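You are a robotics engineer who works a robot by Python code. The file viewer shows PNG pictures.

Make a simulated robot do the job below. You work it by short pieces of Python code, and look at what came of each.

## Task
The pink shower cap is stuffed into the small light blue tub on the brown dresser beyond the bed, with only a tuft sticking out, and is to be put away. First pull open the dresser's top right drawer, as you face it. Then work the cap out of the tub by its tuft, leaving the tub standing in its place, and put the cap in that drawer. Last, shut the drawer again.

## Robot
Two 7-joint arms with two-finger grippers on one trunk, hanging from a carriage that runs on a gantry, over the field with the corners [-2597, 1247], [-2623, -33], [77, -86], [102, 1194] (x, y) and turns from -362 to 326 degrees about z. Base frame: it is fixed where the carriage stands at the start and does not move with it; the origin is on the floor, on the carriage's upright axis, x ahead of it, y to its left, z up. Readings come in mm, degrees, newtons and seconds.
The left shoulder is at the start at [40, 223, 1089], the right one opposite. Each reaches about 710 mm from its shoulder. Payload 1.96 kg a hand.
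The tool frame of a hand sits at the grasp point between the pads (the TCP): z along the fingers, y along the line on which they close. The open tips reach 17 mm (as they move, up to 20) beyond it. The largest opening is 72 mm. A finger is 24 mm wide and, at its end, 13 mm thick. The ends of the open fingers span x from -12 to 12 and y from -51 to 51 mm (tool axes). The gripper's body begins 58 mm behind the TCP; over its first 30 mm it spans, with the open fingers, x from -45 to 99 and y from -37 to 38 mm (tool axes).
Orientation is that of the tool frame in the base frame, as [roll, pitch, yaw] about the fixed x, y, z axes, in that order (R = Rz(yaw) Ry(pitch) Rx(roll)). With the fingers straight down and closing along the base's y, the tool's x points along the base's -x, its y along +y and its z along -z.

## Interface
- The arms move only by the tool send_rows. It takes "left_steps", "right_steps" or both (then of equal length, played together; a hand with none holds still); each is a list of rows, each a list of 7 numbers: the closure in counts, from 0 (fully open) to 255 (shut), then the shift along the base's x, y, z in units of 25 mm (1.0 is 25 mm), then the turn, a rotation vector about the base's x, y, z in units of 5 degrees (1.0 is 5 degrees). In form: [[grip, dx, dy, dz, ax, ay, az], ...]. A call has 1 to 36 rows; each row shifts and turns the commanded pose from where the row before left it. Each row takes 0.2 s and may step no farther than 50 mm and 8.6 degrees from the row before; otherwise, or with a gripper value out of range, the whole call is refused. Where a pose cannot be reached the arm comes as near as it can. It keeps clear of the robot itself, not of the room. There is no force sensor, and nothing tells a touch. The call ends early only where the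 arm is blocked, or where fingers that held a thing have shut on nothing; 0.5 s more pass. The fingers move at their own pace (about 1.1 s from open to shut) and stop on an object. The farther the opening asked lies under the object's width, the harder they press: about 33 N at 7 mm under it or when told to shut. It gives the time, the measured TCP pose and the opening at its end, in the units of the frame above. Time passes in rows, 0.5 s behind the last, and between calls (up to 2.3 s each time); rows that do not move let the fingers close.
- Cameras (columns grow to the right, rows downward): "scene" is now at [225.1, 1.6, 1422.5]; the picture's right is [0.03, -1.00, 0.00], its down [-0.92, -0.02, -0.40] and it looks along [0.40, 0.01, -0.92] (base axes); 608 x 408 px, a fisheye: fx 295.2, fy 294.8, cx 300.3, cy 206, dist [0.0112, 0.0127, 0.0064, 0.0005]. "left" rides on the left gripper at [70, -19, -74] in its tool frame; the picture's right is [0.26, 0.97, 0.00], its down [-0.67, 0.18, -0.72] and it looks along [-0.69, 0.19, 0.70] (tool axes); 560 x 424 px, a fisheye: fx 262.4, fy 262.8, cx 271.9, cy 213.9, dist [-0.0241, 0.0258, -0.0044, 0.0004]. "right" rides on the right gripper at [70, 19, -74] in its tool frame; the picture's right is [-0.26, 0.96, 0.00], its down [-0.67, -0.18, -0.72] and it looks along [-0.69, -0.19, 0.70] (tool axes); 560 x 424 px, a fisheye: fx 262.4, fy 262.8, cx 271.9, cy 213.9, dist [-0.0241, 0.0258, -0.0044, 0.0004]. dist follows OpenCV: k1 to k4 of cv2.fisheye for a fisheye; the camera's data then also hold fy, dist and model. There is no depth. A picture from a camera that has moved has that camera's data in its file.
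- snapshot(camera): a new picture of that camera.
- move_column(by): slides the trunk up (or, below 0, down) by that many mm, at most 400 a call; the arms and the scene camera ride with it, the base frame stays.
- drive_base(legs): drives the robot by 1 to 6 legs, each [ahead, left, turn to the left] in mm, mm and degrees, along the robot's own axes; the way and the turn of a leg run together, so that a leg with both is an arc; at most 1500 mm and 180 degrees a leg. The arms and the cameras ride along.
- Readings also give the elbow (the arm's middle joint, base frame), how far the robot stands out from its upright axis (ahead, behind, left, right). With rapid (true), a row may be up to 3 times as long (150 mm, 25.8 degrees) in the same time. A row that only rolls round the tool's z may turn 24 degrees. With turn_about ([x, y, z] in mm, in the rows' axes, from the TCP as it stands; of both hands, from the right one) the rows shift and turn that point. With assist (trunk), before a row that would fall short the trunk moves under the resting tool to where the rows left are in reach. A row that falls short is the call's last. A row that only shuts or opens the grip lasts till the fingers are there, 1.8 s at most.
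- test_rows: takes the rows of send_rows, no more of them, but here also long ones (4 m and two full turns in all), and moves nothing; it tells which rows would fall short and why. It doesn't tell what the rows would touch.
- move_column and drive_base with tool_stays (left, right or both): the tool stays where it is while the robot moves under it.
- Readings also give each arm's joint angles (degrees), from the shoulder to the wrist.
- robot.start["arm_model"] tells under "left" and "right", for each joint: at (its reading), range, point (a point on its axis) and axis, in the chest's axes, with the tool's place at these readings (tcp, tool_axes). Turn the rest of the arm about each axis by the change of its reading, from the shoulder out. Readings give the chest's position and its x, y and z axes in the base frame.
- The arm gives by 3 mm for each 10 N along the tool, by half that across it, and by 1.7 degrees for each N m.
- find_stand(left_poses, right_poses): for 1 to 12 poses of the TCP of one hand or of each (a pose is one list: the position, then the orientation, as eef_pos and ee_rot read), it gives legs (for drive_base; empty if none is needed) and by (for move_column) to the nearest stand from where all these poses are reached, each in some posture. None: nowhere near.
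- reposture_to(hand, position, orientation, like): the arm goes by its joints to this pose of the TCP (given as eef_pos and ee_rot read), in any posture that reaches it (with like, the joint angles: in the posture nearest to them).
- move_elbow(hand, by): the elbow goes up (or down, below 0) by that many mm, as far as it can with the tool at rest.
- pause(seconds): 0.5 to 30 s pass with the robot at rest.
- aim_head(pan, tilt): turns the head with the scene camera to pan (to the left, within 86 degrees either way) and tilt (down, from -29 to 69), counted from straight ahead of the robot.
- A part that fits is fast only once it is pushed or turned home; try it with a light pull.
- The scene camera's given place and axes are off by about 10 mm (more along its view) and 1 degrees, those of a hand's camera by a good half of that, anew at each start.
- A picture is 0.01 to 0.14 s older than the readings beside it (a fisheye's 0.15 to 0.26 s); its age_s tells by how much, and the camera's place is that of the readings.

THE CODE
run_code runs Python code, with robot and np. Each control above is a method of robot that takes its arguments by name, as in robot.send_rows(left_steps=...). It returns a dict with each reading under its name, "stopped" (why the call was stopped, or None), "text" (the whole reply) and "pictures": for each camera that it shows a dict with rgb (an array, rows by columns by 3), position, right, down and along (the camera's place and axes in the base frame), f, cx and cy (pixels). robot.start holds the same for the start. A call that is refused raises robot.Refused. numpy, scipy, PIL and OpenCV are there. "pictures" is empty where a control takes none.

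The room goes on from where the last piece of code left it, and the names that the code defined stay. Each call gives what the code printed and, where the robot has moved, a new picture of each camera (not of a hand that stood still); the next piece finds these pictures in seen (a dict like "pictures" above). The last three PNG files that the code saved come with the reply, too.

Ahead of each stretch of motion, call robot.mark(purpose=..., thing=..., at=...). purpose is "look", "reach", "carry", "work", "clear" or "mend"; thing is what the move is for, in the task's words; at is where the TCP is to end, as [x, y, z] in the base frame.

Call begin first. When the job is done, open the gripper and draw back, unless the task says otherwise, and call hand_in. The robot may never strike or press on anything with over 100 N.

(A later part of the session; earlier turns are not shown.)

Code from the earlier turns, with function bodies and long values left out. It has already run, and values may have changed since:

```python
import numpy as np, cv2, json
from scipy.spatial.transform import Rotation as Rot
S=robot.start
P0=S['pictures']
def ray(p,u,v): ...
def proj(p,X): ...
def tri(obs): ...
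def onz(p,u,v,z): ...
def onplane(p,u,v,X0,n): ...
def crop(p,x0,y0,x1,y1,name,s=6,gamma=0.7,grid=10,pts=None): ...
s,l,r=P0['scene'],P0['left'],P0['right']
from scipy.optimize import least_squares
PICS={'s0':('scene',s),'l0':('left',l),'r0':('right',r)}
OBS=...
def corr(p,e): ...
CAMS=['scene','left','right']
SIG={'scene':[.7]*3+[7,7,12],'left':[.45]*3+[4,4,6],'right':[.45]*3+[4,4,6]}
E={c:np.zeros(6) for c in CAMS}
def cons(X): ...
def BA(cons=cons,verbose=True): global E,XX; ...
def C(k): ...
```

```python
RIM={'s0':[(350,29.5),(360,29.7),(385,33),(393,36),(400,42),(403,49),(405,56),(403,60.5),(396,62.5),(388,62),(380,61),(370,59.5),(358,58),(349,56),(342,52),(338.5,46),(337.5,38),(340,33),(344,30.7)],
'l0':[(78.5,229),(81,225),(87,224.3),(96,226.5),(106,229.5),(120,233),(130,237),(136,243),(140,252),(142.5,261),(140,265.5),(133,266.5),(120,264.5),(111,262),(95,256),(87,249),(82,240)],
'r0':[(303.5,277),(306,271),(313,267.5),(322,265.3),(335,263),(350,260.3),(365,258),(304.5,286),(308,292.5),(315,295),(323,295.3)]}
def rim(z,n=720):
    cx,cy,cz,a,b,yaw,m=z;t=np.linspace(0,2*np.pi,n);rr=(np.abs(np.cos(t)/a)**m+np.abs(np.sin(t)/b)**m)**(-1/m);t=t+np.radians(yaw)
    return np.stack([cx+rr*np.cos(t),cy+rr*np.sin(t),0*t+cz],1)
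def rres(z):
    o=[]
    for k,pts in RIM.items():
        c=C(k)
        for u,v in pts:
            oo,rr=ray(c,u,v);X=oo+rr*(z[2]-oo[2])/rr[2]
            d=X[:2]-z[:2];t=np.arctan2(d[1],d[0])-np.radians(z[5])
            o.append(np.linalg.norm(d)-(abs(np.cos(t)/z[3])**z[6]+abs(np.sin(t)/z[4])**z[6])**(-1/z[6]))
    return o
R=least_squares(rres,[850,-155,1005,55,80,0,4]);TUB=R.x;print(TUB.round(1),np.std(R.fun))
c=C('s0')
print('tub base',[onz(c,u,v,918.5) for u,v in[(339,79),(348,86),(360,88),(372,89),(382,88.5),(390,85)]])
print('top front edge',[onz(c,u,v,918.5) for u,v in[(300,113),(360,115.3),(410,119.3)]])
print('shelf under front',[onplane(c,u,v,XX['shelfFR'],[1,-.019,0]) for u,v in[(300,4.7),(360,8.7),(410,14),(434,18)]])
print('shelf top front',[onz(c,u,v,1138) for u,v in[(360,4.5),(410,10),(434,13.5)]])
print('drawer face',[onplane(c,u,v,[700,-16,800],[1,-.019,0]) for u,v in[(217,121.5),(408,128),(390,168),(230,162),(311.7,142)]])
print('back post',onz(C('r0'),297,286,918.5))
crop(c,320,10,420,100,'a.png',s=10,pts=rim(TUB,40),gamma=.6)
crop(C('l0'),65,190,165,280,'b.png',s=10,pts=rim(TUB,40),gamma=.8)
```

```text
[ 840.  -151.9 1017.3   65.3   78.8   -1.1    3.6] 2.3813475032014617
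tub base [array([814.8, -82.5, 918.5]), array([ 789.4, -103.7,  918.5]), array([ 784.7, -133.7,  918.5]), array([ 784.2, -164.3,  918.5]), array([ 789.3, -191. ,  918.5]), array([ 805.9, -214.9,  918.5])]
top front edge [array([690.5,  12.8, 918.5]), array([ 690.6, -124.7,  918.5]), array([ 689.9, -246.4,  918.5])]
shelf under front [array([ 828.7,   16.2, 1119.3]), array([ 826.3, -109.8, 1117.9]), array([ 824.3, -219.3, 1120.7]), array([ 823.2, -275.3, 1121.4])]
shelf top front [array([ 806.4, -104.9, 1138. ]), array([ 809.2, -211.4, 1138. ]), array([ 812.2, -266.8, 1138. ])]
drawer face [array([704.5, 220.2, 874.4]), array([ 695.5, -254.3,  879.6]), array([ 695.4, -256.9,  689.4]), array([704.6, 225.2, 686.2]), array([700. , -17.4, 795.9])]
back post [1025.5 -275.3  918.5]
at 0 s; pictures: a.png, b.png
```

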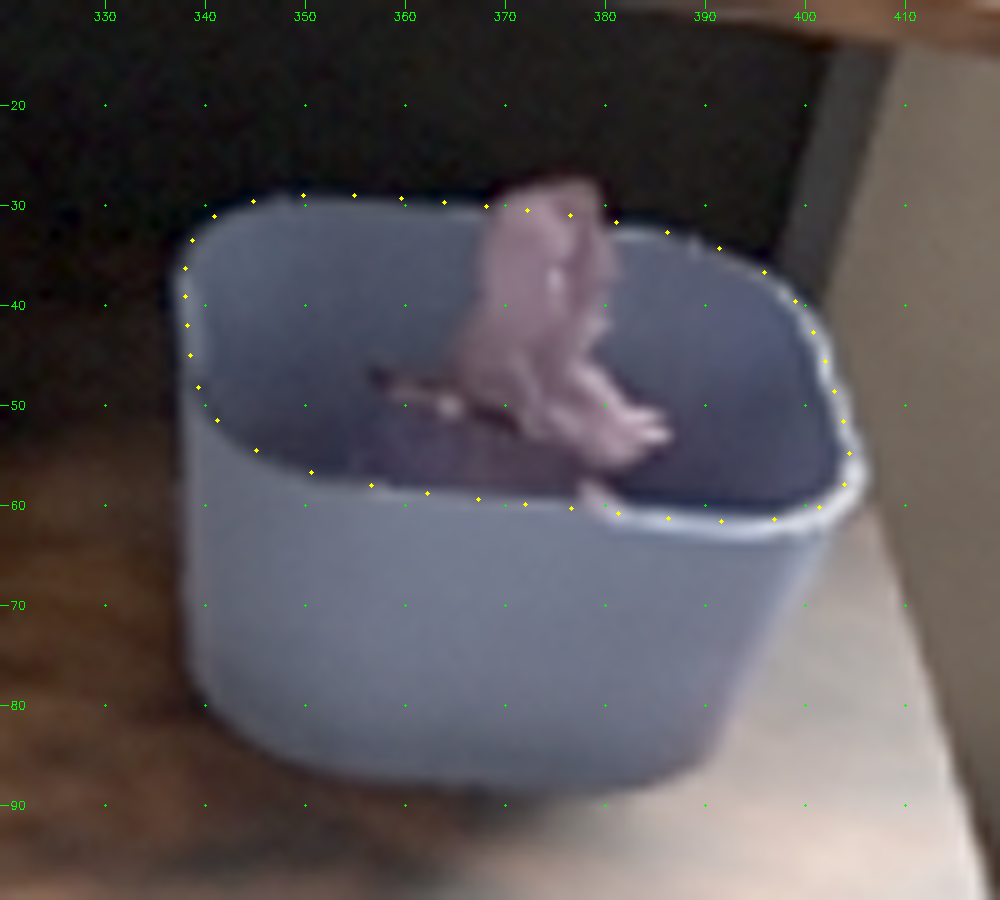

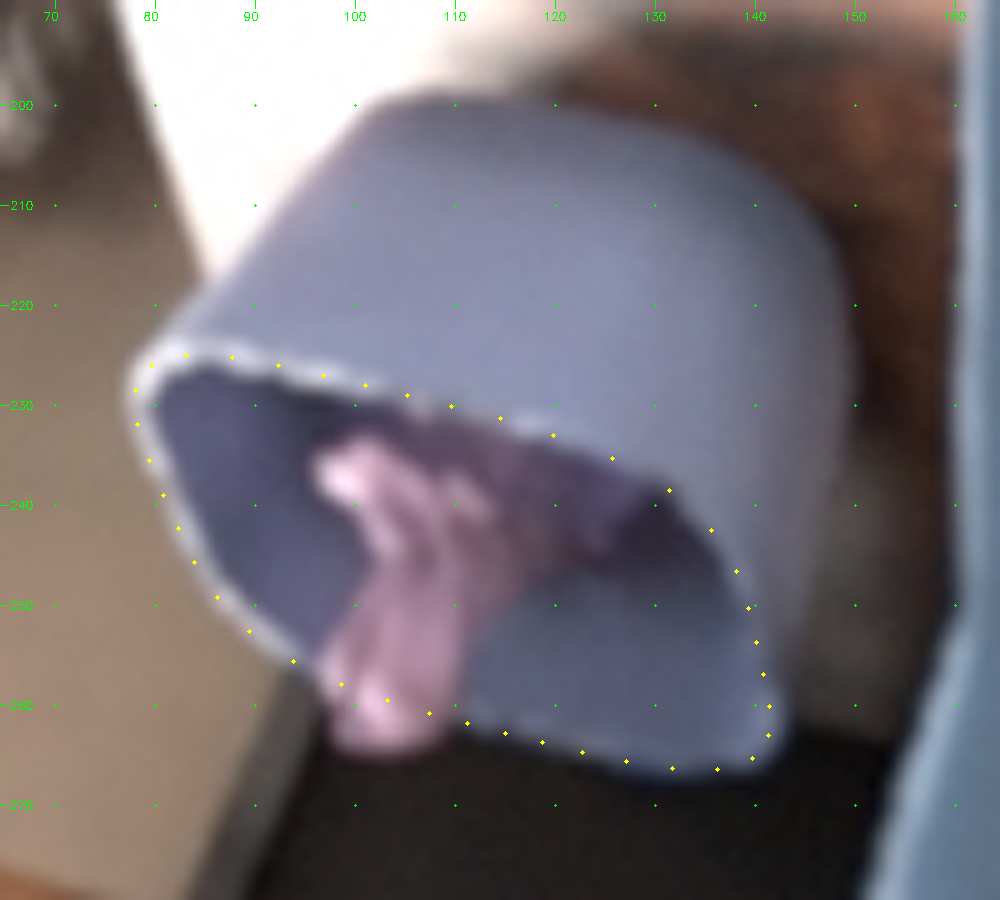

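```python
def Rtool(tilt,yaw=-1.1,roll=0):
    t=np.radians(tilt)
    z=np.array([np.cos(t),0,-np.sin(t)]);y=np.array([0,1.,0]);x=np.cross(y,z)
    return Rot.from_euler('z',yaw,degrees=True)*Rot.from_matrix(np.stack([x,y,z],1))*Rot.from_euler('z',roll,degrees=True)
def pose(p,R): return [float(a) for a in p]+[float(a) for a in R.as_euler('xyz',degrees=True)]
poses=[pose([675,-16,803],Rtool(30)),pose([455,-12,803],Rtool(30)),pose([850,-156,1040],Rtool(25)),pose([760,-156,1160],Rtool(0)),pose([630,-100,820],Rtool(65))]
print(robot.find_stand(right_poses=poses)['text'])
try: print(robot.find_stand(right_poses=[pose([845,-156,1040],Rtool(15,10))],left_poses=[pose([775,-100,1015],Rtool(10,-20))])['text'])
except Exception as e: print(e)
AM=S['arm_model']
def fk(h,q):
    m=AM[h];R=np.eye(3);t=np.zeros(3);pts=[]
    for i in range(7):
        p=np.array(m['point'][i]);a=np.array(m['axis'][i]);a=a/np.linalg.norm(a)
        pts.append(R@p+t)
        Ri=Rot.from_rotvec(a*np.radians(q[i]-m['at'][i])).as_matrix()
        t=t+R@(p-Ri@p);R=R@Ri
    return R@np.array(m['tcp'])+t,R@np.array(m['tool_axes']).T,np.array(pts)
def ik(h,p,R,base,q0):
    Rb=Rot.from_euler('z',base[3],degrees=True);pc=Rb.inv().apply(np.array(p)-base[:3]);Rc=(Rb.inv()*R).as_matrix()
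    rg=np.array(AM[h]['range'])
    def f(q):
        a,b,_=fk(h,q);return np.r_[a-pc,200*Rot.from_matrix(b@Rc.T).as_rotvec(),.02*(q-q0)]
    o=least_squares(f,np.clip(q0,rg[:,0]+1,rg[:,1]-1),bounds=(rg[:,0],rg[:,1]))
    return o.x,np.linalg.norm(o.fun[:6]),Rb.apply(fk(h,o.x)[2])+base[:3]
for base in([75,0,1089,25],[75,0,1089,35],[75,-30,1089,35],[75,0,1089,45]):
    q=np.array(S['right_joint angles']);print(base)
    for P in poses:
        q,e,pts=ik('right',P[:3],Rot.from_euler('xyz',P[3:],degrees=True),np.array(base,float),q);print('  ',q.round(0),round(e,1),pts[3].round(0))
Rl=Rot.from_euler('xyz',S['left_ee_rot'],degrees=True)
box=np.array([[x,y,z] for x in(-45,0,25) for y in(-37,38) for z in(-58,-88)]+[[0,43,17],[0,-43,17]])
crop(C('s0'),70,0,260,130,'a.png',s=6,pts=Rl.apply(box)+S['left_eef_pos'])
crop(C('s0'),420,0,608,175,'b.png',s=6,pts=Rl.apply(box)+S['right_eef_pos'])
```

```text
solution.py:74: UserWarning: Gimbal lock detected. Setting third angle to zero since it is not possible to uniquely determine all angles.
legs: [[78.7, 13.3, 0.0], [0.0, 0.0, 30.0]]
by: 0.0
legs: None
by: None
[75, 0, 1089, 25]
   [105.  -8.   4.  88.  37.  33.  40.] 0.0 [ 421.  -42. 1131.]
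   [104. -23.  30. 124.  84.  31.  91.] 22.0 [ 368.   17. 1123.]
   [125.  14. -18.  60.   1.   1.   9.] 0.0 [ 436. -155. 1210.]
   [151.   3. -21.  99.   7.  37.  12.] 0.0 [ 352. -145. 1302.]
   [125.   5.  -9. 102.   3.   1.  17.] 0.0 [ 423. -113. 1216.]
[75, 0, 1089, 35]
   [107.   1.   1.  99.  41.  39.  47.] 0.0 [ 449.  -17. 1140.]
   [102. -23.  25. 131.  84.  26. 105.] 23.1 [ 364.   68. 1114.]
   [131.  16. -37.  74.  -8.   9.  15.] 0.0 [ 450. -117. 1234.]
   [152.   1. -42. 108.  -3.  41.  16.] 0.0 [ 363.  -96. 1309.]
   [126.   6. -26. 112.  -9.   8.  20.] 0.0 [ 440.  -63. 1222.]
[75, -30, 1089, 35]
   [106.  -4.   1.  95.  42.  33.  49.] 0.0 [ 436.  -27. 1135.]
   [104. -23.  29. 126.  84.  24.  99.] 20.5 [ 362.   38. 1120.]
   [132.  16. -30.  74.  -1.   8.  13.] 0.0 [ 447. -143. 1236.]
   [154.   1. -33. 107.   7.  39.  18.] 0.0 [ 360. -128. 1311.]
   [128.   7. -17. 110.  -0.   5.  22.] 0.0 [ 439.  -96. 1225.]
[75, 0, 1089, 45]
   [109.  12.  -3. 108.  45.  46.  53.] 0.0 [ 477.    8. 1144.]
   [ 97. -23.  20. 137.  84.  21. 121.] 22.5 [ 350.  117. 1093.]
   [132.  18. -58.  83. -19.  16.  21.] 0.0 [ 467.  -69. 1239.]
   [147.  -0. -65. 114. -18.  45.  17.] 0.0 [ 384.  -38. 1302.]
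   [122.   7. -44. 119. -24.  15.  20.] 0.0 [ 457.   -4. 1210.]
at 0 s; pictures: scene, a.png, b.png
```

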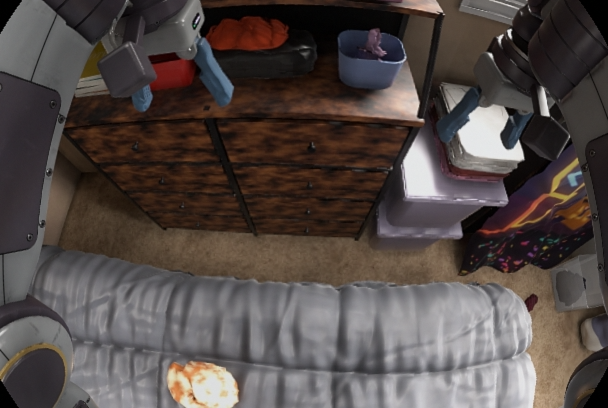

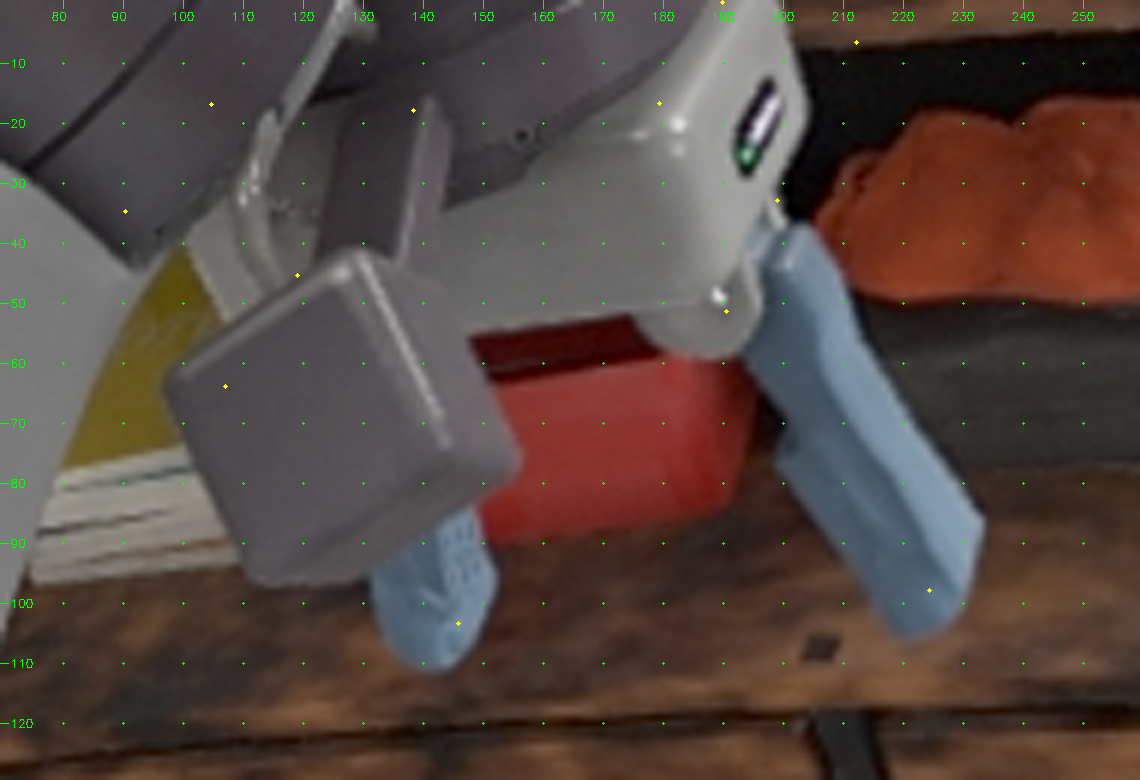

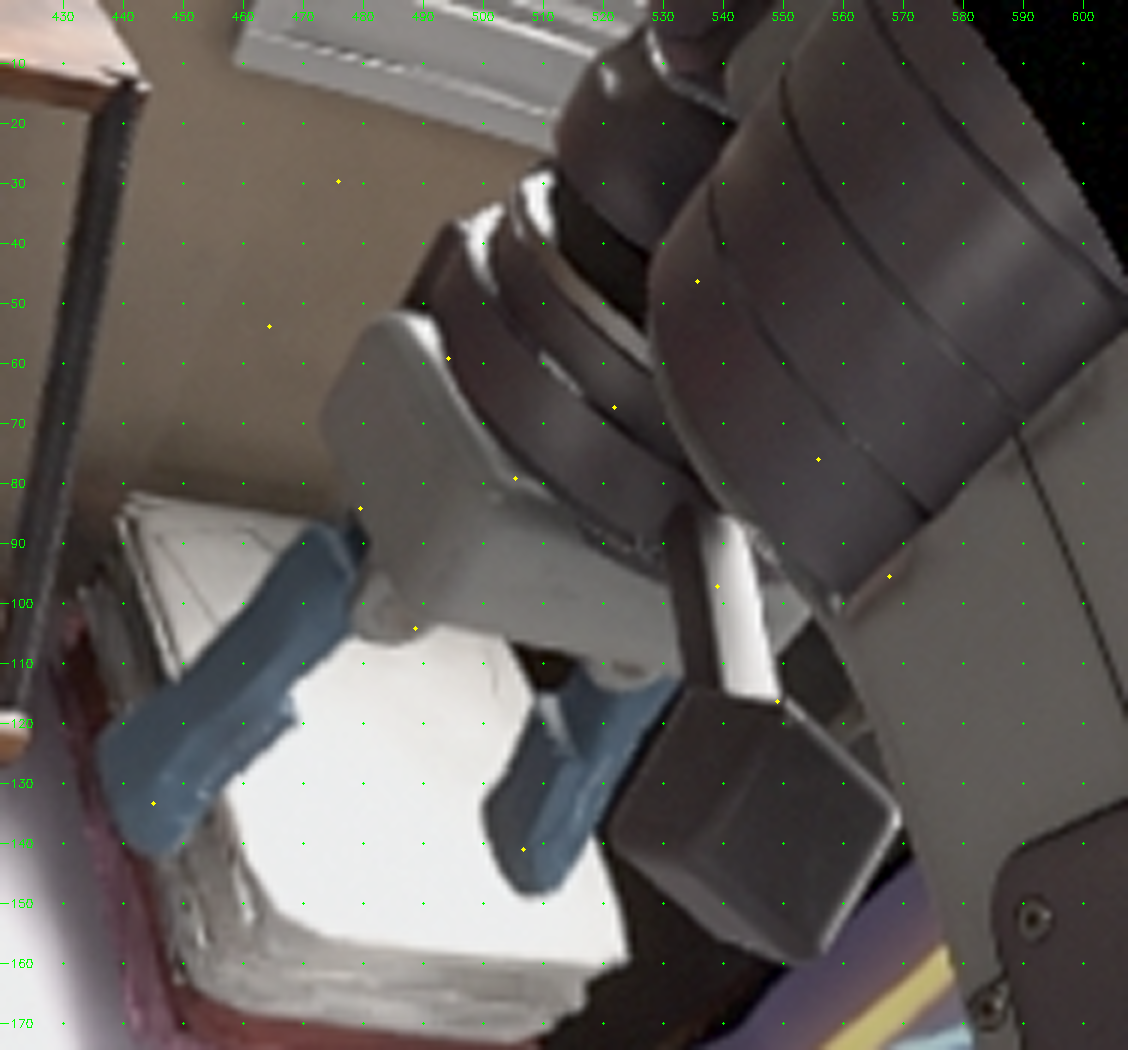

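```python
import warnings;warnings.filterwarnings('ignore')
rg=np.array(AM['right']['range'])
for base in([78,50,1089,30],[78,80,1089,30],[78,60,1030,30],[78,80,1089,38]):
  for kt in (35,45):
    q=np.array(S['right_joint angles']);print(base,kt)
    for p,R in [([675,-16,803],Rtool(kt)),([560,-14,803],Rtool(kt)),([445,-12,803],Rtool(kt)),([850,-156,1040],Rtool(22)),([780,-156,1130],Rtool(0)),([630,-100,820],Rtool(65))]:
        q,e,pts=ik('right',p,R,np.array(base,float),q);print('  ',q.round(0),round(e,1),pts[3].round(0),np.minimum(q-rg[:,0],rg[:,1]-q).min().round())
```

```text
[78, 50, 1089, 30] 35
   [112.   9.   2. 101.  29.  40.  30.] 0.0 [ 459.  -31. 1159.] 32.0
   [108.  -6.  11. 123.  63.  47.  73.] 0.0 [ 428.   32. 1144.] 17.0
   [102. -23.  23. 138.  84.  33. 109.] 20.1 [ 372.   92. 1112.] 0.0
   [125.  13. -44.  70. -16.  13.  21.] 0.0 [ 450.  -84. 1216.] 36.0
   [140.   2. -46. 100. -11.  44.  19.] 0.0 [ 396.  -58. 1276.] 25.0
   [123.   2. -33. 109. -20.   8.  18.] 0.0 [ 436.  -29. 1210.] 25.0
[78, 50, 1089, 30] 45
   [116.  12.   1. 100.  22.  27.  20.] 0.0 [ 460.  -51. 1177.] 35.0
   [118.   3.   9. 125.  42.  41.  48.] 0.0 [ 438.   -8. 1187.] 19.0
   [106. -23.  23. 142.  76.  37. 106.] 0.0 [ 370.   91. 1130.] 0.0
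   [125.  14. -44.  70. -16.  13.  21.] 0.0 [ 450.  -84. 1216.] 37.0
   [140.   2. -46. 100. -11.  44.  19.] 0.0 [ 395.  -59. 1276.] 25.0
   [123.   2. -33. 109. -19.   8.  18.] 0.0 [ 436.  -29. 1210.] 25.0
[78, 80, 1089, 30] 35
   [113.  15.  -0. 104.  25.  44.  23.] 0.0 [ 467.  -30. 1164.] 38.0
   [107.   1.  10. 126.  65.  54.  72.] 0.0 [ 447.   35. 1139.] 18.0
   [ 99. -23.  17. 142.  84.  37. 115.] 24.9 [ 375.  121. 1100.] 0.0
   [121.  14. -54.  68. -23.  16.  26.] 0.0 [ 457.  -56. 1203.] 37.0
   [135.   2. -57.  98. -19.  46.  22.] 0.0 [ 408.  -22. 1261.] 25.0
   [118.   0. -43. 109. -31.  10.  17.] 0.0 [ 442.    9. 1193.] 23.0
[78, 80, 1089, 30] 45
   [118.  18.  -1. 103.  18.  30.  14.] 0.0 [ 465.  -47. 1181.] 41.0
   [119.  10.   6. 128.  39.  47.  41.] 0.0 [ 452.  -10. 1188.] 16.0
   [ 99. -20.  18. 144.  84.  42. 114.] 6.4 [ 386.  113. 1100.] 0.0
   [122.  14. -53.  68. -23.  16.  26.] 0.0 [ 457.  -58. 1205.] 37.0
   [135.   2. -56.  98. -19.  46.  21.] 0.0 [ 407.  -25. 1263.] 25.0
   [118.   1. -43. 109. -30.  10.  17.] 0.0 [ 442.    7. 1195.] 24.0
[78, 60, 1030, 30] 35
   [125.  10.  -1. 110.  27.  37.  26.] 0.0 [ 443.  -40. 1154.] 33.0
   [124.  -8.   8. 134.  53.  45.  68.] 0.0 [ 403.   36. 1151.] 10.0
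   [112. -23.  30. 144.  84.  24. 108.] 30.3 [ 362.   99. 1096.] 0.0
   [137.  20. -35.  68. -10.   3.   7.] 0.0 [ 432. -113. 1189.] 33.0
   [155.  10. -40.  96. -11.  33.   3.] 0.0 [ 366. -105. 1250.] 15.0
   [139.   9. -29. 114. -10.  -1.   9.] 0.0 [ 412.  -65. 1207.] 30.0
[78, 60, 1030, 30] 45
   [129.  14.  -1. 107.  21.  23.  17.] 0.0 [ 440.  -60. 1168.] 37.0
   [133.   3.   6. 134.  35.  36.  43.] 0.0 [ 409.  -17. 1189.] 10.0
   [115.  -5.  38. 144.  84.  26.  89.] 33.4 [ 416.   43. 1117.] 0.0
   [141.  27. -22.  68.  -1.   2.  -6.] 0.0 [ 429. -144. 1191.] 29.0
   [162.  21. -29.  96.  -4.  32. -10.] 0.0 [ 360. -156. 1250.] 8.0
   [144.  19. -20. 114.   4.  -1.   3.] 0.0 [ 414. -110. 1211.] 26.0
[78, 80, 1089, 38] 35
   [117.  26.  -5. 111.  23.  50.  21.] 0.0 [ 492.  -25. 1169.] 33.0
   [101.   1.   3. 131.  75.  56.  94.] 0.1 [ 455.   86. 1111.] 9.0
   [ 93. -23.  13. 144.  84.  33. 126.] 31.2 [ 368.  161. 1074.] 0.0
   [117.  16. -72.  75. -33.  26.  35.] 0.0 [ 481.  -12. 1191.] 39.0
   [126.   3. -76. 103. -30.  53.  30.] 0.0 [ 440.   27. 1237.] 26.0
   [109.   2. -59. 114. -47.  18.  18.] 0.0 [ 464.   56. 1162.] 25.0
[78, 80, 1089, 38] 45
   [122.  28.  -8. 110.  16.  35.  12.] 0.0 [ 487.  -41. 1189.] 34.0
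   [118.  18.   1. 134.  42.  53.  46.] 0.0 [ 478.    9. 1183.] 10.0
   [ 90. -23.  11. 144.  84.  39. 128.] 22.9 [ 368.  160. 1062.] 0.0
   [113.  15. -76.  74. -35.  28.  40.] 0.0 [ 483.   -4. 1180.] 38.0
   [122.   2. -79. 103. -30.  54.  35.] 0.0 [ 444.   38. 1223.] 25.0
   [106.   1. -62. 113. -50.  19.  19.] 0.0 [ 463.   64. 1150.] 24.0
at 0 s; pictures: none, as the robot has not moved
```

```python
for base in([78,50,1089,24],[78,70,1089,22],[78,50,1089,20]):
  for kt in (40,48):
    q=np.array(S['right_joint angles']);print(base,kt)
    for p,R in [([675,-16,803],Rtool(kt)),([560,-14,803],Rtool(kt)),([455,-12,803],Rtool(kt)),([855,-156,1040],Rtool(22)),([780,-156,1160],Rtool(22)),([630,-100,820],Rtool(65))]:
        q,e,pts=ik('right',p,R,np.array(base,float),q);print('  ',q.round(0),round(e,1),pts[3].round(0),np.minimum(q-rg[:,0],rg[:,1]-q).min().round())
```

```text
[78, 50, 1089, 24] 40
   [112.   4.   5.  95.  25.  29.  23.] 0.0 [ 441.  -50. 1162.] 27.0
   [114.  -5.  13. 120.  48.  42.  52.] 0.0 [ 419.  -10. 1172.] 18.0
   [105. -23.  25. 135.  81.  37.  99.] 0.0 [ 373.   61. 1124.] 0.0
   [122.  13. -32.  60. -10.   7.  17.] 0.0 [ 441. -112. 1200.] 36.0
   [147.   2. -39.  83. -16.   2.  13.] 0.0 [ 362.  -99. 1296.] 23.0
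   [123.  -0. -25. 104. -14.   4.  18.] 0.0 [ 421.  -51. 1209.] 23.0
[78, 50, 1089, 24] 48
   [115.   7.   5.  93.  21.  18.  17.] 0.0 [ 443.  -63. 1172.] 30.0
   [120.  -0.  12. 120.  35.  34.  39.] 0.0 [ 422.  -34. 1195.] 23.0
   [117. -22.  22. 137.  56.  37.  81.] 0.0 [ 367.   51. 1173.] 1.0
   [122.  14. -30.  60.  -9.   6.  15.] 0.0 [ 441. -117. 1202.] 37.0
   [148.   4. -36.  83. -13.   1.  11.] 0.0 [ 360. -106. 1298.] 22.0
   [124.   1. -23. 104. -12.   4.  17.] 0.0 [ 423.  -59. 1212.] 24.0
[78, 70, 1089, 22] 40
   [112.   6.   4.  94.  22.  30.  19.] 0.0 [ 439.  -49. 1162.] 29.0
   [115.  -2.  13. 120.  45.  45.  47.] 0.0 [ 422.  -14. 1173.] 21.0
   [104. -23.  22. 136.  81.  41. 100.] 0.0 [ 375.   70. 1120.] 0.0
   [119.  13. -34.  55. -13.   6.  19.] 0.0 [ 439. -105. 1191.] 36.0
   [145.   3. -41.  80. -20.   2.  14.] 0.0 [ 364.  -87. 1289.] 25.0
   [121.  -2. -28. 102. -18.   4.  17.] 0.0 [ 419.  -39. 1204.] 21.0
[78, 70, 1089, 22] 48
   [115.   8.   5.  92.  19.  19.  14.] 0.0 [ 440.  -61. 1171.] 31.0
   [120.   2.  11. 120.  33.  36.  34.] 0.0 [ 422.  -36. 1196.] 24.0
   [116. -20.  20. 138.  56.  41.  79.] 0.0 [ 372.   57. 1172.] 3.0
   [120.  15. -29.  56. -11.   5.  14.] 0.0 [ 439. -112. 1194.] 38.0
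   [147.   5. -36.  80. -15.   1.  10.] 0.0 [ 361.  -99. 1293.] 23.0
   [123.   2. -24. 103. -14.   3.  15.] 0.0 [ 421.  -53. 1210.] 25.0
[78, 50, 1089, 20] 40
   [111.   0.   6.  90.  24.  26.  22.] 0.0 [ 429.  -56. 1156.] 23.0
   [115.  -8.  15. 116.  45.  40.  48.] 0.0 [ 407.  -22. 1173.] 15.0
   [107. -23.  27. 132.  78.  38.  91.] 0.0 [ 371.   40. 1134.] 0.0
   [119.  12. -24.  53.  -7.   2.  13.] 0.0 [ 434. -129. 1188.] 35.0
   [146.   4. -29.  78. -10.  -1.  10.] 0.0 [ 356. -118. 1291.] 24.0
   [123.   0. -17. 100.  -8.   1.  16.] 0.0 [ 413.  -74. 1209.] 23.0
[78, 50, 1089, 20] 48
   [113.   3.   7.  88.  21.  15.  17.] 0.0 [ 431.  -68. 1164.] 26.0
   [119.  -3.  14. 116.  34.  32.  36.] 0.0 [ 409.  -43. 1193.] 20.0
   [118. -22.  24. 134.  54.  36.  74.] 0.0 [ 363.   30. 1180.] 1.0
   [119.  13. -22.  53.  -6.   2.  12.] 0.0 [ 434. -131. 1188.] 36.0
   [147.   5. -28.  78.  -8.  -1.   9.] 0.0 [ 355. -123. 1292.] 23.0
   [124.   1. -16. 100.  -7.   0.  15.] 0.0 [ 414.  -80. 1211.] 24.0
at 0 s; pictures: none, as the robot has not moved
```

```python
robot.mark(purpose='reach',thing="knob of the dresser's top right drawer",at=[625,-15,850])
o=robot.drive_base(legs=[[88.9,37.6,25.1]]);print(o['text'])
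o=robot.aim_head(pan=-42,tilt=52);print(o['text'])
ST=o
```

```text
t: 1.9
left_eef_pos: [416.5, 346.1, 1242.3]
left_ee_rot: [-180.0, -0.1, -155.0]
left_finger_gap: 71.7
left_joint angles: [151.1, -9.1, 11.1, 41.1, 7.5, -109.0, 6.9]
left_elbow: [173.5, 294.5, 1300.7]
right_eef_pos: [543.4, 59.4, 1207.8]
right_ee_rot: [-179.9, 0.0, -154.9]
right_finger_gap: 71.9
right_joint angles: [158.0, -5.9, 4.2, 60.3, 28.2, -98.3, -21.8]
right_elbow: [306.7, -48.6, 1318.7]
trunk travel left (down, up): [-412.0, 428.0]
robot x, y, heading: [78.0, 54.1, 24.8]
stands out: [476.0, 94.0, 281.0, 279.0]
chest position: [77.6, 56.0, 1089.1]
chest axes: [[0.9053, 0.4249, 0.0001], [-0.4249, 0.9053, 0.0], [-0.0001, 0.0, 1.0]]
head pan, tilt: [1.5, 66.3]
t: 3.4
left_eef_pos: [416.5, 346.4, 1242.3]
left_ee_rot: [-180.0, -0.1, -155.0]
left_finger_gap: 71.7
left_joint angles: [151.1, -9.1, 11.1, 41.1, 7.5, -109.0, 6.9]
left_elbow: [173.5, 294.5, 1300.7]
right_eef_pos: [543.5, 59.8, 1207.8]
right_ee_rot: [-179.9, 0.0, -154.8]
right_finger_gap: 71.9
right_joint angles: [158.0, -5.9, 4.2, 60.3, 28.2, -98.3, -21.8]
right_elbow: [309.3, -51.6, 1316.8]
trunk travel left (down, up): [-412.0, 428.0]
robot x, y, heading: [78.2, 54.3, 24.9]
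stands out: [475.0, 94.0, 281.0, 279.0]
chest position: [77.7, 56.1, 1089.1]
chest axes: [[0.905, 0.4253, 0.0], [-0.4253, 0.905, 0.0], [0.0, 0.0, 1.0]]
head pan, tilt: [-42.0, 51.9]
at 3 s; pictures: scene, right, left
```

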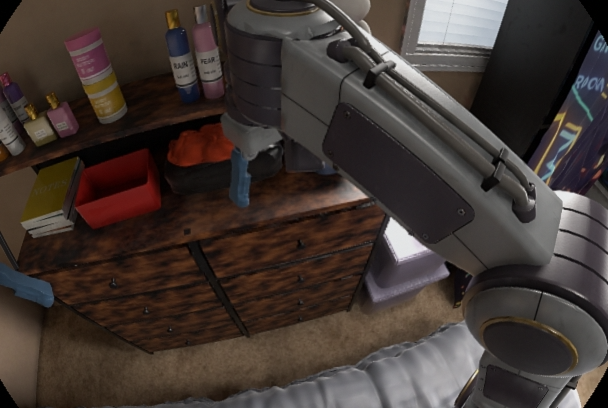

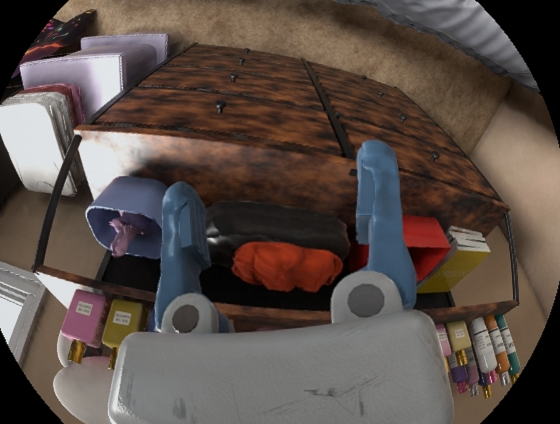

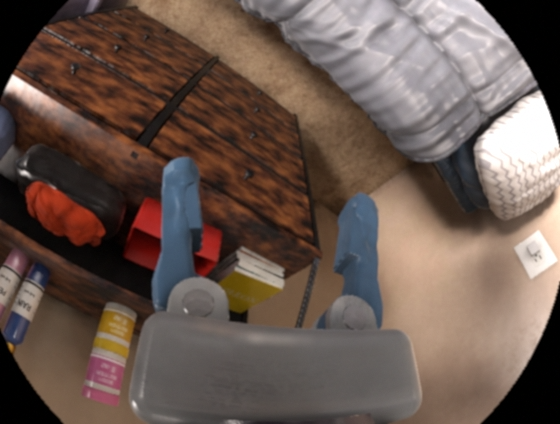

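```python
PICS['s1']=('scene',seen['scene']);PICS['r1']=('right',seen['right']);PICS['l1']=('left',seen['left'])
print(seen['scene']['position'])
allp=np.array(list(XX.values()))
crop(C('r1'),20,30,260,290,'a.png',s=5,pts=allp)
crop(C('r1'),290,45,530,315,'b.png',s=4,pts=allp)
crop(C('s1'),90,185,400,365,'c.png',s=4,pts=allp,gamma=.55)
for k in('r1','s1','l1'):print(k,{n:proj(C(k),XX[n])[0].round(1).tolist() for n in XX})
```

```text
[ 303.7   99.2 1441.4]
r1 {'topFR': [71.4, 129.3], 'shelfFR': [31.8, 268.9], 'k1R': [218.5, 102.9], 'k2R': [232.5, 75.6], 'k3R': [240.6, 59.8], 'k4R': [246.2, 49.4], 'k1L': [434.0, 154.5], 'k2L': [402.1, 117.3], 'k3L': [379.5, 93.3], 'k4L': [363.2, 77.1], 'fL': [395.2, 86.7], 'fM': [302.0, 58.1], 'fR': [195.2, 42.2], 'sq': [351.5, 171.5], 'spur': [106.4, 220.8], 'tuft': [116.2, 253.5], 'yel': [88.5, 11.6], 'pink': [26.1, 45.5], 'grn': [59.8, 28.8], 'sock': [26.7, -10.0]}
s1 {'topFR': [401.6, 189.2], 'shelfFR': [398.7, 83.7], 'k1R': [300.7, 245.9], 'k2R': [300.2, 279.8], 'k3R': [300.1, 302.5], 'k4R': [300.1, 318.9], 'k1L': [113.0, 285.2], 'k2L': [145.8, 311.9], 'k3L': [169.8, 330.2], 'k4L': [187.7, 343.0], 'fL': [151.5, 354.1], 'fM': [248.2, 336.9], 'fR': [347.7, 310.8], 'sq': [186.6, 232.0], 'spur': [350.9, 133.8], 'tuft': [336.3, 113.6], 'yel': [457.4, 303.1], 'pink': [502.0, 255.5], 'grn': [475.9, 278.9], 'sock': [526.4, 304.1]}
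l1 {'topFR': [-32.2, 46.7], 'shelfFR': [-103.4, 144.4], 'k1R': [73.9, 66.0], 'k2R': [117.4, 47.2], 'k3R': [146.3, 36.4], 'k4R': [166.8, 29.6], 'k1L': [248.6, 174.1], 'k2L': [253.6, 135.0], 'k3L': [257.2, 109.9], 'k4L': [259.7, 92.7], 'fL': [296.1, 114.9], 'fM': [218.2, 56.6], 'fR': [136.8, 6.2], 'sq': [133.7, 154.9], 'spur': [-38.2, 129.0], 'tuft': [-42.7, 156.6], 'yel': [69.8, -63.9], 'pink': [4.5, -60.1], 'grn': [37.8, -60.0], 'sock': [36.2, -114.4]}
at 3 s; pictures: a.png, b.png, c.png
```

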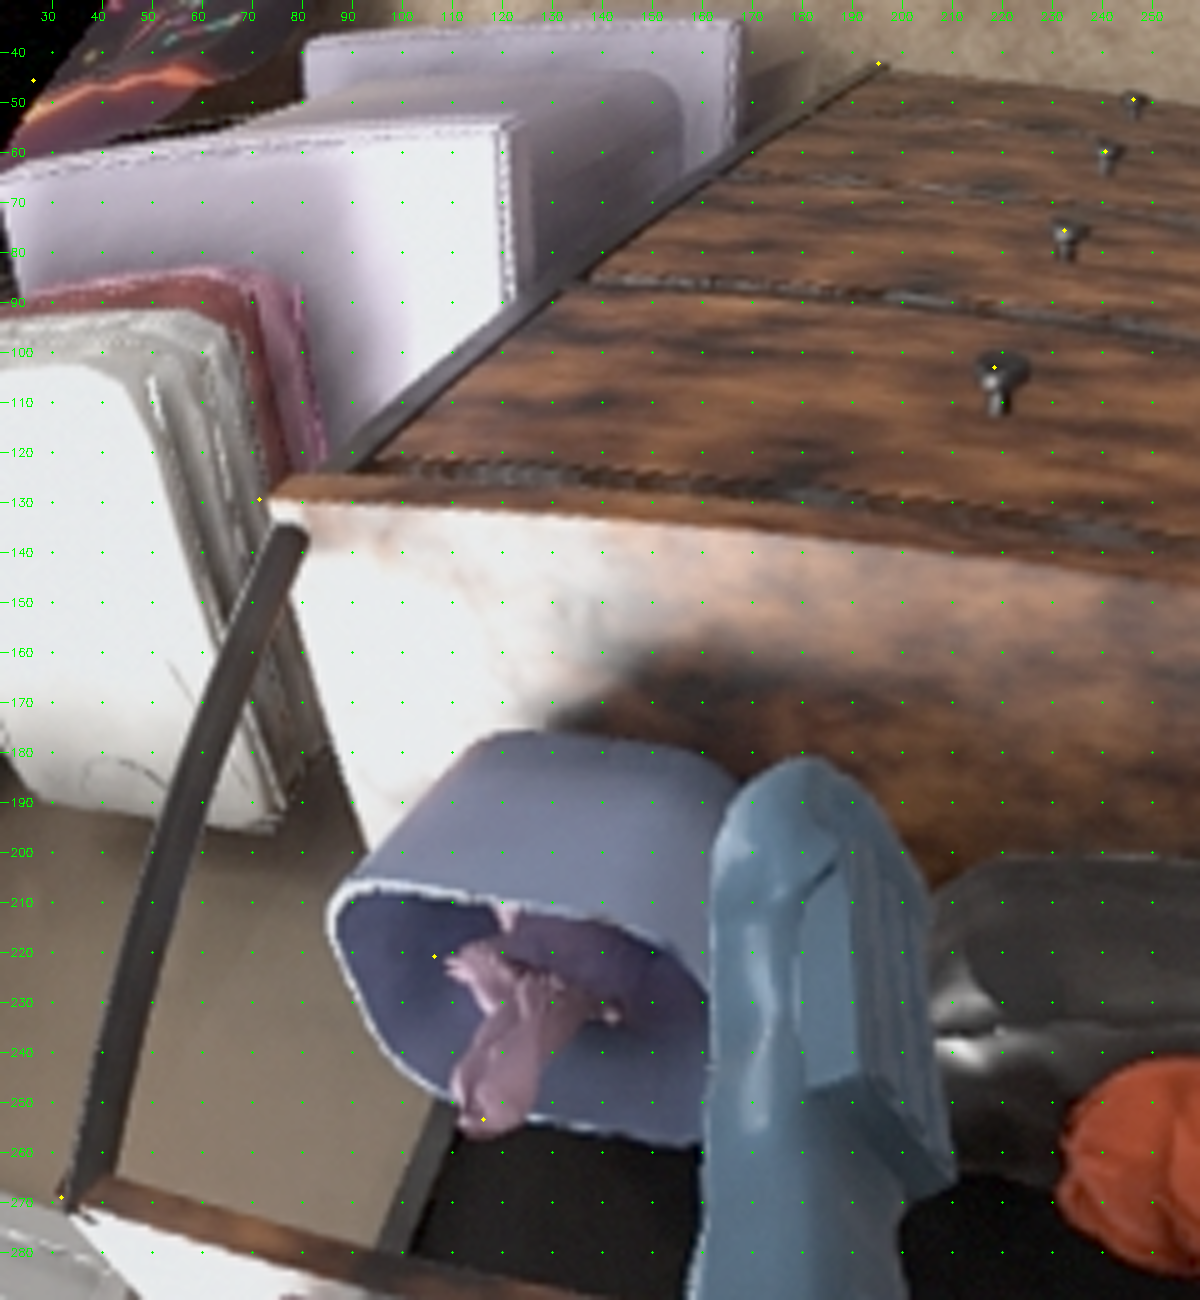

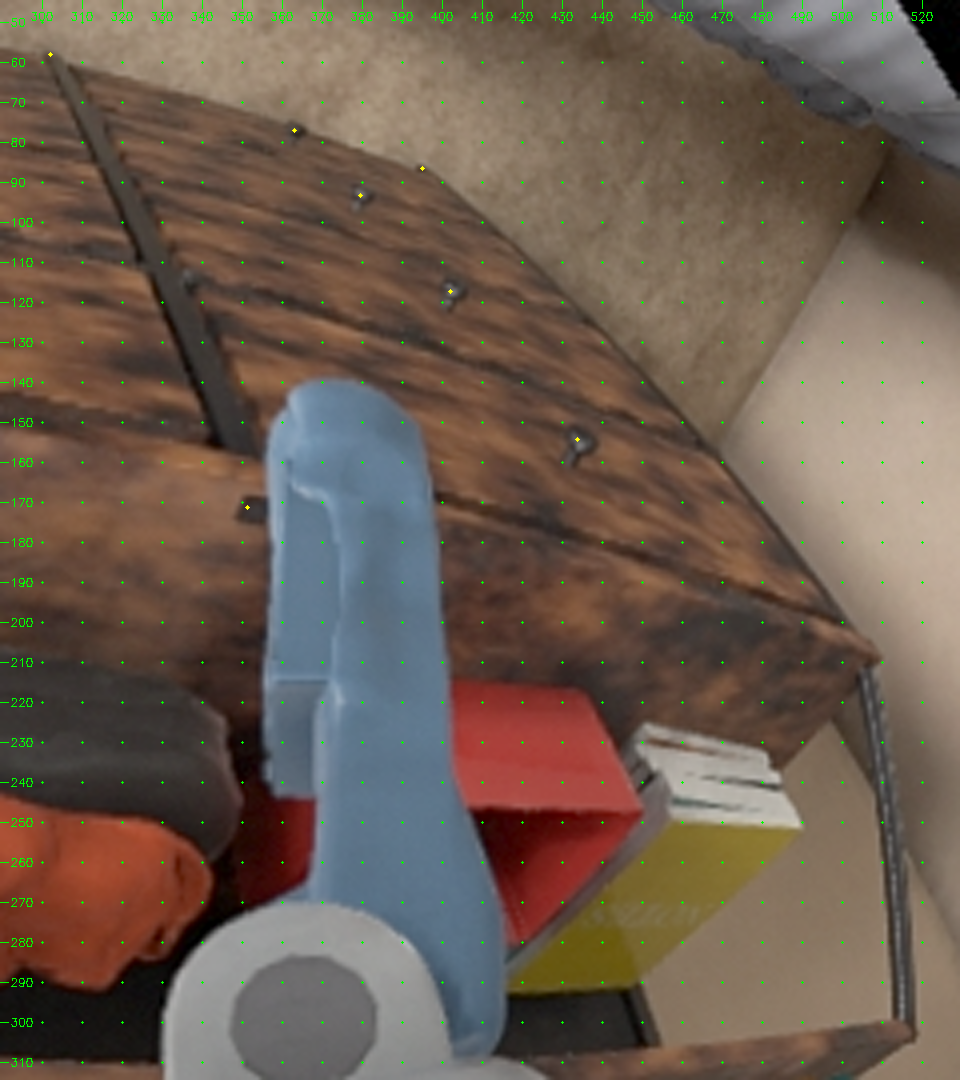

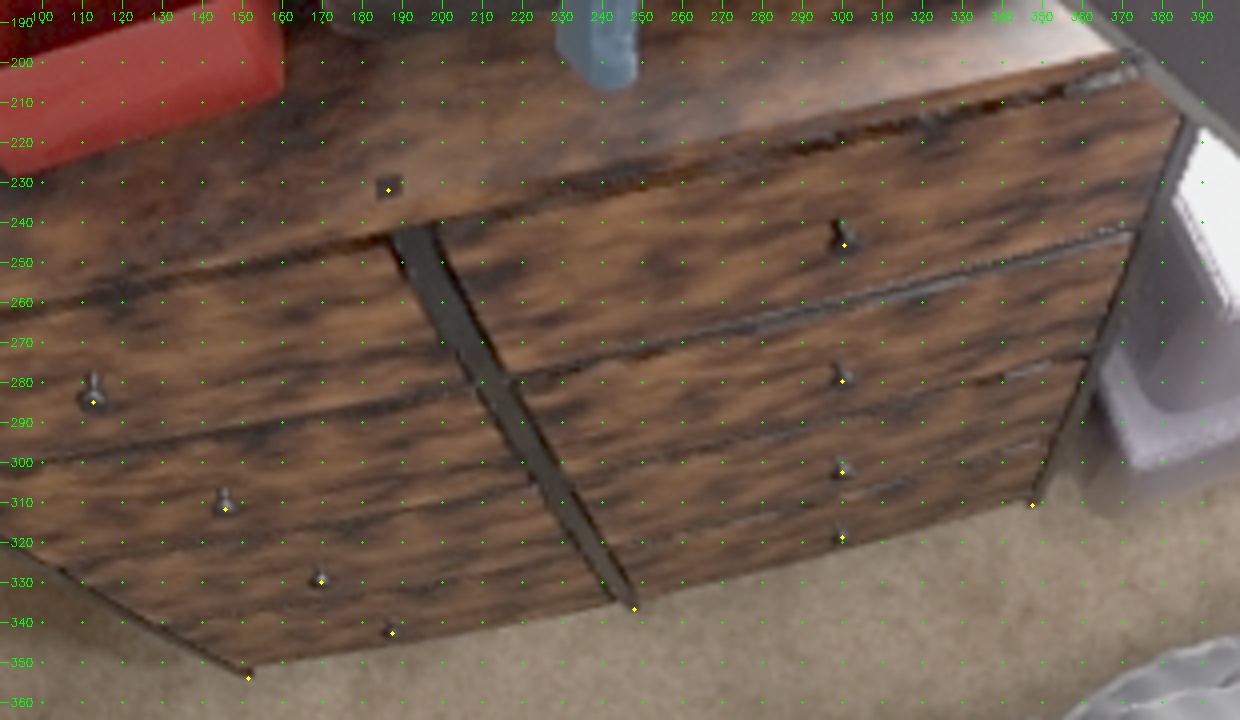

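```python
def add(k,d):
    for n,(u,v) in d.items(): OBS.setdefault(n,[]).append((k,u,v))
add('r1',{'topFR':(73,129.3),'shelfFR':(33,271.3),'k1R':(220,103.2),'k2R':(233.6,76.3),'k3R':(241.3,60.5),'k4R':(246.7,50),'k1L':(435,155.2),'k2L':(402.8,117.6),'k3L':(380.2,93.3),'k4L':(363.7,77),'fL':(396,86.5),'fM':(303.2,58),'sq':(352.7,171.8),'spur':(108.7,222.5),'tuft':(117,255)})
add('s1',{'k1R':(301,245),'k2R':(300.3,279),'k3R':(300.2,302),'k4R':(300,318.7),'k1L':(112.7,284.3),'k2L':(145.6,311.3),'k3L':(169.6,329.5),'k4L':(187.5,342.3),'fL':(151.7,353.3),'fM':(247.3,336.7),'fR':(348,310.3),'sq':(186.6,231.3)})
add('s0',{'root':(311.7,142.3)});add('l0',{'root':(187,148)});add('r1',{'root':(219.5,111.3)});add('s1',{'root':(299.3,240.3)})
BA()
def rd(o,h='right'):
    return np.array(o[h+'_eef_pos']),Rot.from_euler('xyz',o[h+'_ee_rot'],degrees=True)
from scipy.interpolate import PchipInterpolator
def path(p0,R0,wps,g0,g1=None,vmax=35,wmax=7,nmin=2):
    """smooth rows through waypoints [(p,R)], eased at both ends"""
    g1=g0 if g1 is None else g1
    Ps=np.array([p0]+[w[0] for w in wps],float);V=np.array([np.zeros(3)]+[np.degrees((w[1]*R0.inv()).as_rotvec()) for w in wps])
    d=np.maximum(np.linalg.norm(np.diff(Ps,axis=0),axis=1)/vmax,np.linalg.norm(np.diff(V,axis=0),axis=1)/wmax)+1e-6
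    sk=np.r_[0,np.cumsum(d)];f=PchipInterpolator(sk,np.c_[Ps,V])
    n=max(nmin,int(np.ceil(sk[-1]*1.05+1.6)))
    w=np.array([min(1,(i+1)/3+.05,(n-i)/3) for i in range(n)]);ss=np.cumsum(w)/w.sum()*sk[-1]
    rows=[];p,R=np.array(p0,float),R0
    for x in f(np.minimum(ss,sk[-1])):
        Rn=Rot.from_rotvec(np.radians(x[3:]))*R0
        rows.append([g1]+((x[:3]-p)/25).tolist()+(np.degrees((Rn*R.inv()).as_rotvec())/5).tolist());p,R=x[:3],Rn
    return rows
def show(o):
    p,R=rd(o);z=R.apply([0,0,1])
    print('stopped',o['stopped'],'t',o['t'],'pos',p,'tilt',round(np.degrees(np.arcsin(-z[2])),1),'yaw',round(np.degrees(np.arctan2(z[1],z[0])),1),'gap',o['right_finger_gap'],'q',o['right_joint angles'],'elbow',o['right_elbow'],'chest',o['chest position'])
def send(rows):
    global ST
    ST=robot.send_rows(right_steps=rows);show(ST)
    if ST['stopped']:print(ST['text'])
    return ST
RK=Rtool(42)
K=XX['k1R']
pre=K+np.array([-48,1,22])
rows=path(*rd(ST),[([560,15,1000],Rtool(62,10)),(pre,RK)],110,vmax=40)
print(len(rows),pre,robot.test_rows(right_steps=rows+[[110,48/25,0,-22/25,0,0,0],[110,-220/25,4/25,0,0,0,0]])['text'])
```

```text
scene [ 0.83 -0.18 -0.12  3.27 -1.49 -2.3 ]
left [  0.41  -0.54   0.58   2.45  -2.91 -13.58]
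right [-0.18  0.43 -0.13  0.42  1.23  0.14]
topFR [ 690.  -284.   917.3] [1.6, 0.2, 0.5, 0.5]
shelfFR [ 823.3 -296.5 1140.9] [0.8, 0.1, 0.4]
k1R [675.1 -15.5 804.1] [0.2, 0.2, 0.2, 0.3]
k2R [680.9 -15.  586.5] [0.3, 0.3, 0.3, 0.2, 0.3]
k3R [681.8 -14.7 374.6] [0.2, 0.1, 0.3, 0.3, 0.1]
k4R [680.6 -13.5 163.8] [0.2, 0.1, 0.1, 0.3, 0.2]
k1L [687.5 499.5 800.5] [0.1, 0.2, 0.1, 0.1, 0.1]
k2L [690.3 501.8 587. ] [0.2, 0.2, 0.1, 0.2, 0.1]
k3L [690.6 503.1 374.3] [0.4, 0.2, 0.2, 0.3, 0.2]
k4L [689.6 503.2 165.4] [0.1, 0.2, 0.4, 0.3, 0.3]
fL [ 7.141e+02  7.625e+02 -5.000e-01] [0.2, 0.7, 0.8, 0.4, 0.3]
fM [ 7.052e+02  2.458e+02 -7.000e-01] [0.1, 0.4, 0.5, 0.4, 0.6]
fR [ 6.965e+02 -2.716e+02  1.000e-01] [0.5, 0.4, 0.1, 0.2]
sq [713.2 241.2 917.8] [0.2, 0.4, 0.2, 0.5, 0.1]
spur [ 826.5 -189.3 1007.7] [0.5, 0.5, 0.6, 0.3]
tuft [ 848.2 -156.  1059. ] [0.2, 0.5, 0.4]
yel [ 508.9 -853.    24.1] [0.1, 0.3, 0.2]
pink [  613.8 -1191.    170.4] [0.4, 0.4, 0.4]
grn [ 567.2 -962.9  132.5] [0.3, 0.1, 0.3]
sock [  303.2 -1305.4    16.8] [0.9, 0.8]
root [692.5 -16.1 803.4] [0.2, 0.4, 0.5, 0.5]
13 [627.14830662 -14.50788966 826.10143687] every row is in reach
at 3 s; pictures: scene
```

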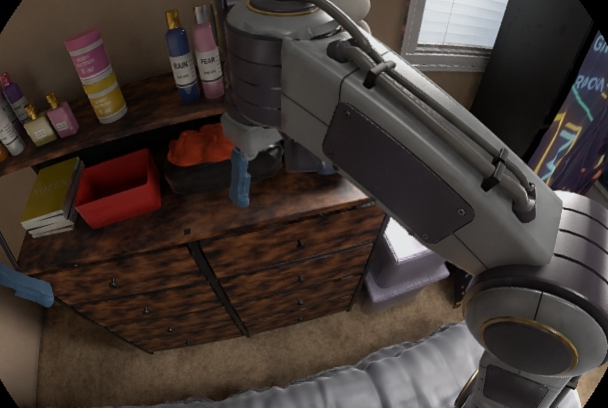

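```python
robot.mark(purpose='reach',thing="knob of the dresser's top right drawer",at=pre.tolist())
o=send(rows)
```

```text
stopped None t 6.5 pos [628.5 -12.2 827.3] tilt 41.9 yaw -0.7 gap 40.6 q [120.5, 11.8, 12.6, 110.4, 34.2, 34.8, 23.2] elbow [440.5, -72.1, 1194.2] chest [77.7, 56.1, 1089.1]
at 7 s; pictures: scene, right
```

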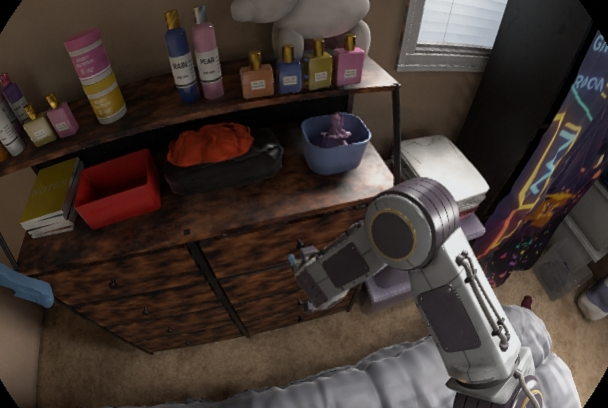

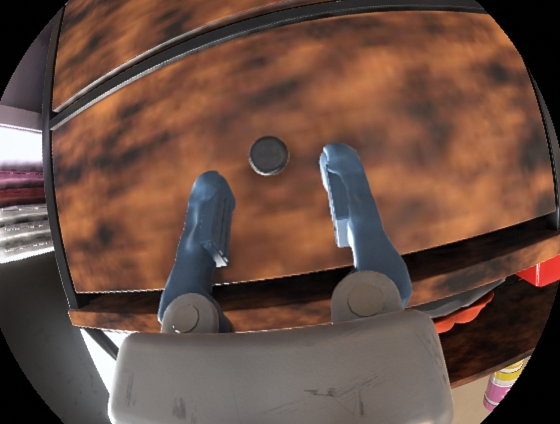

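```python
o=robot.snapshot(camera='right');PICS['r2']=('right',o['pictures']['right']);PICS['s2']=('scene',seen['scene'])
print(o['text'])
crop(C('r2'),180,110,380,280,'a.png',s=5,pts=[XX['k1R'],XX['root'],rd(ST)[0]])
crop(C('s2'),290,70,410,195,'b.png',s=8,pts=np.r_[np.array(list(XX.values())),rim(TUB,30)],gamma=.6)
crop(C('r2'),35,100,135,345,'c.png',s=4,pts=[XX['topFR']])
```

```text
taken
at 7 s; pictures: a.png, b.png, c.png
```

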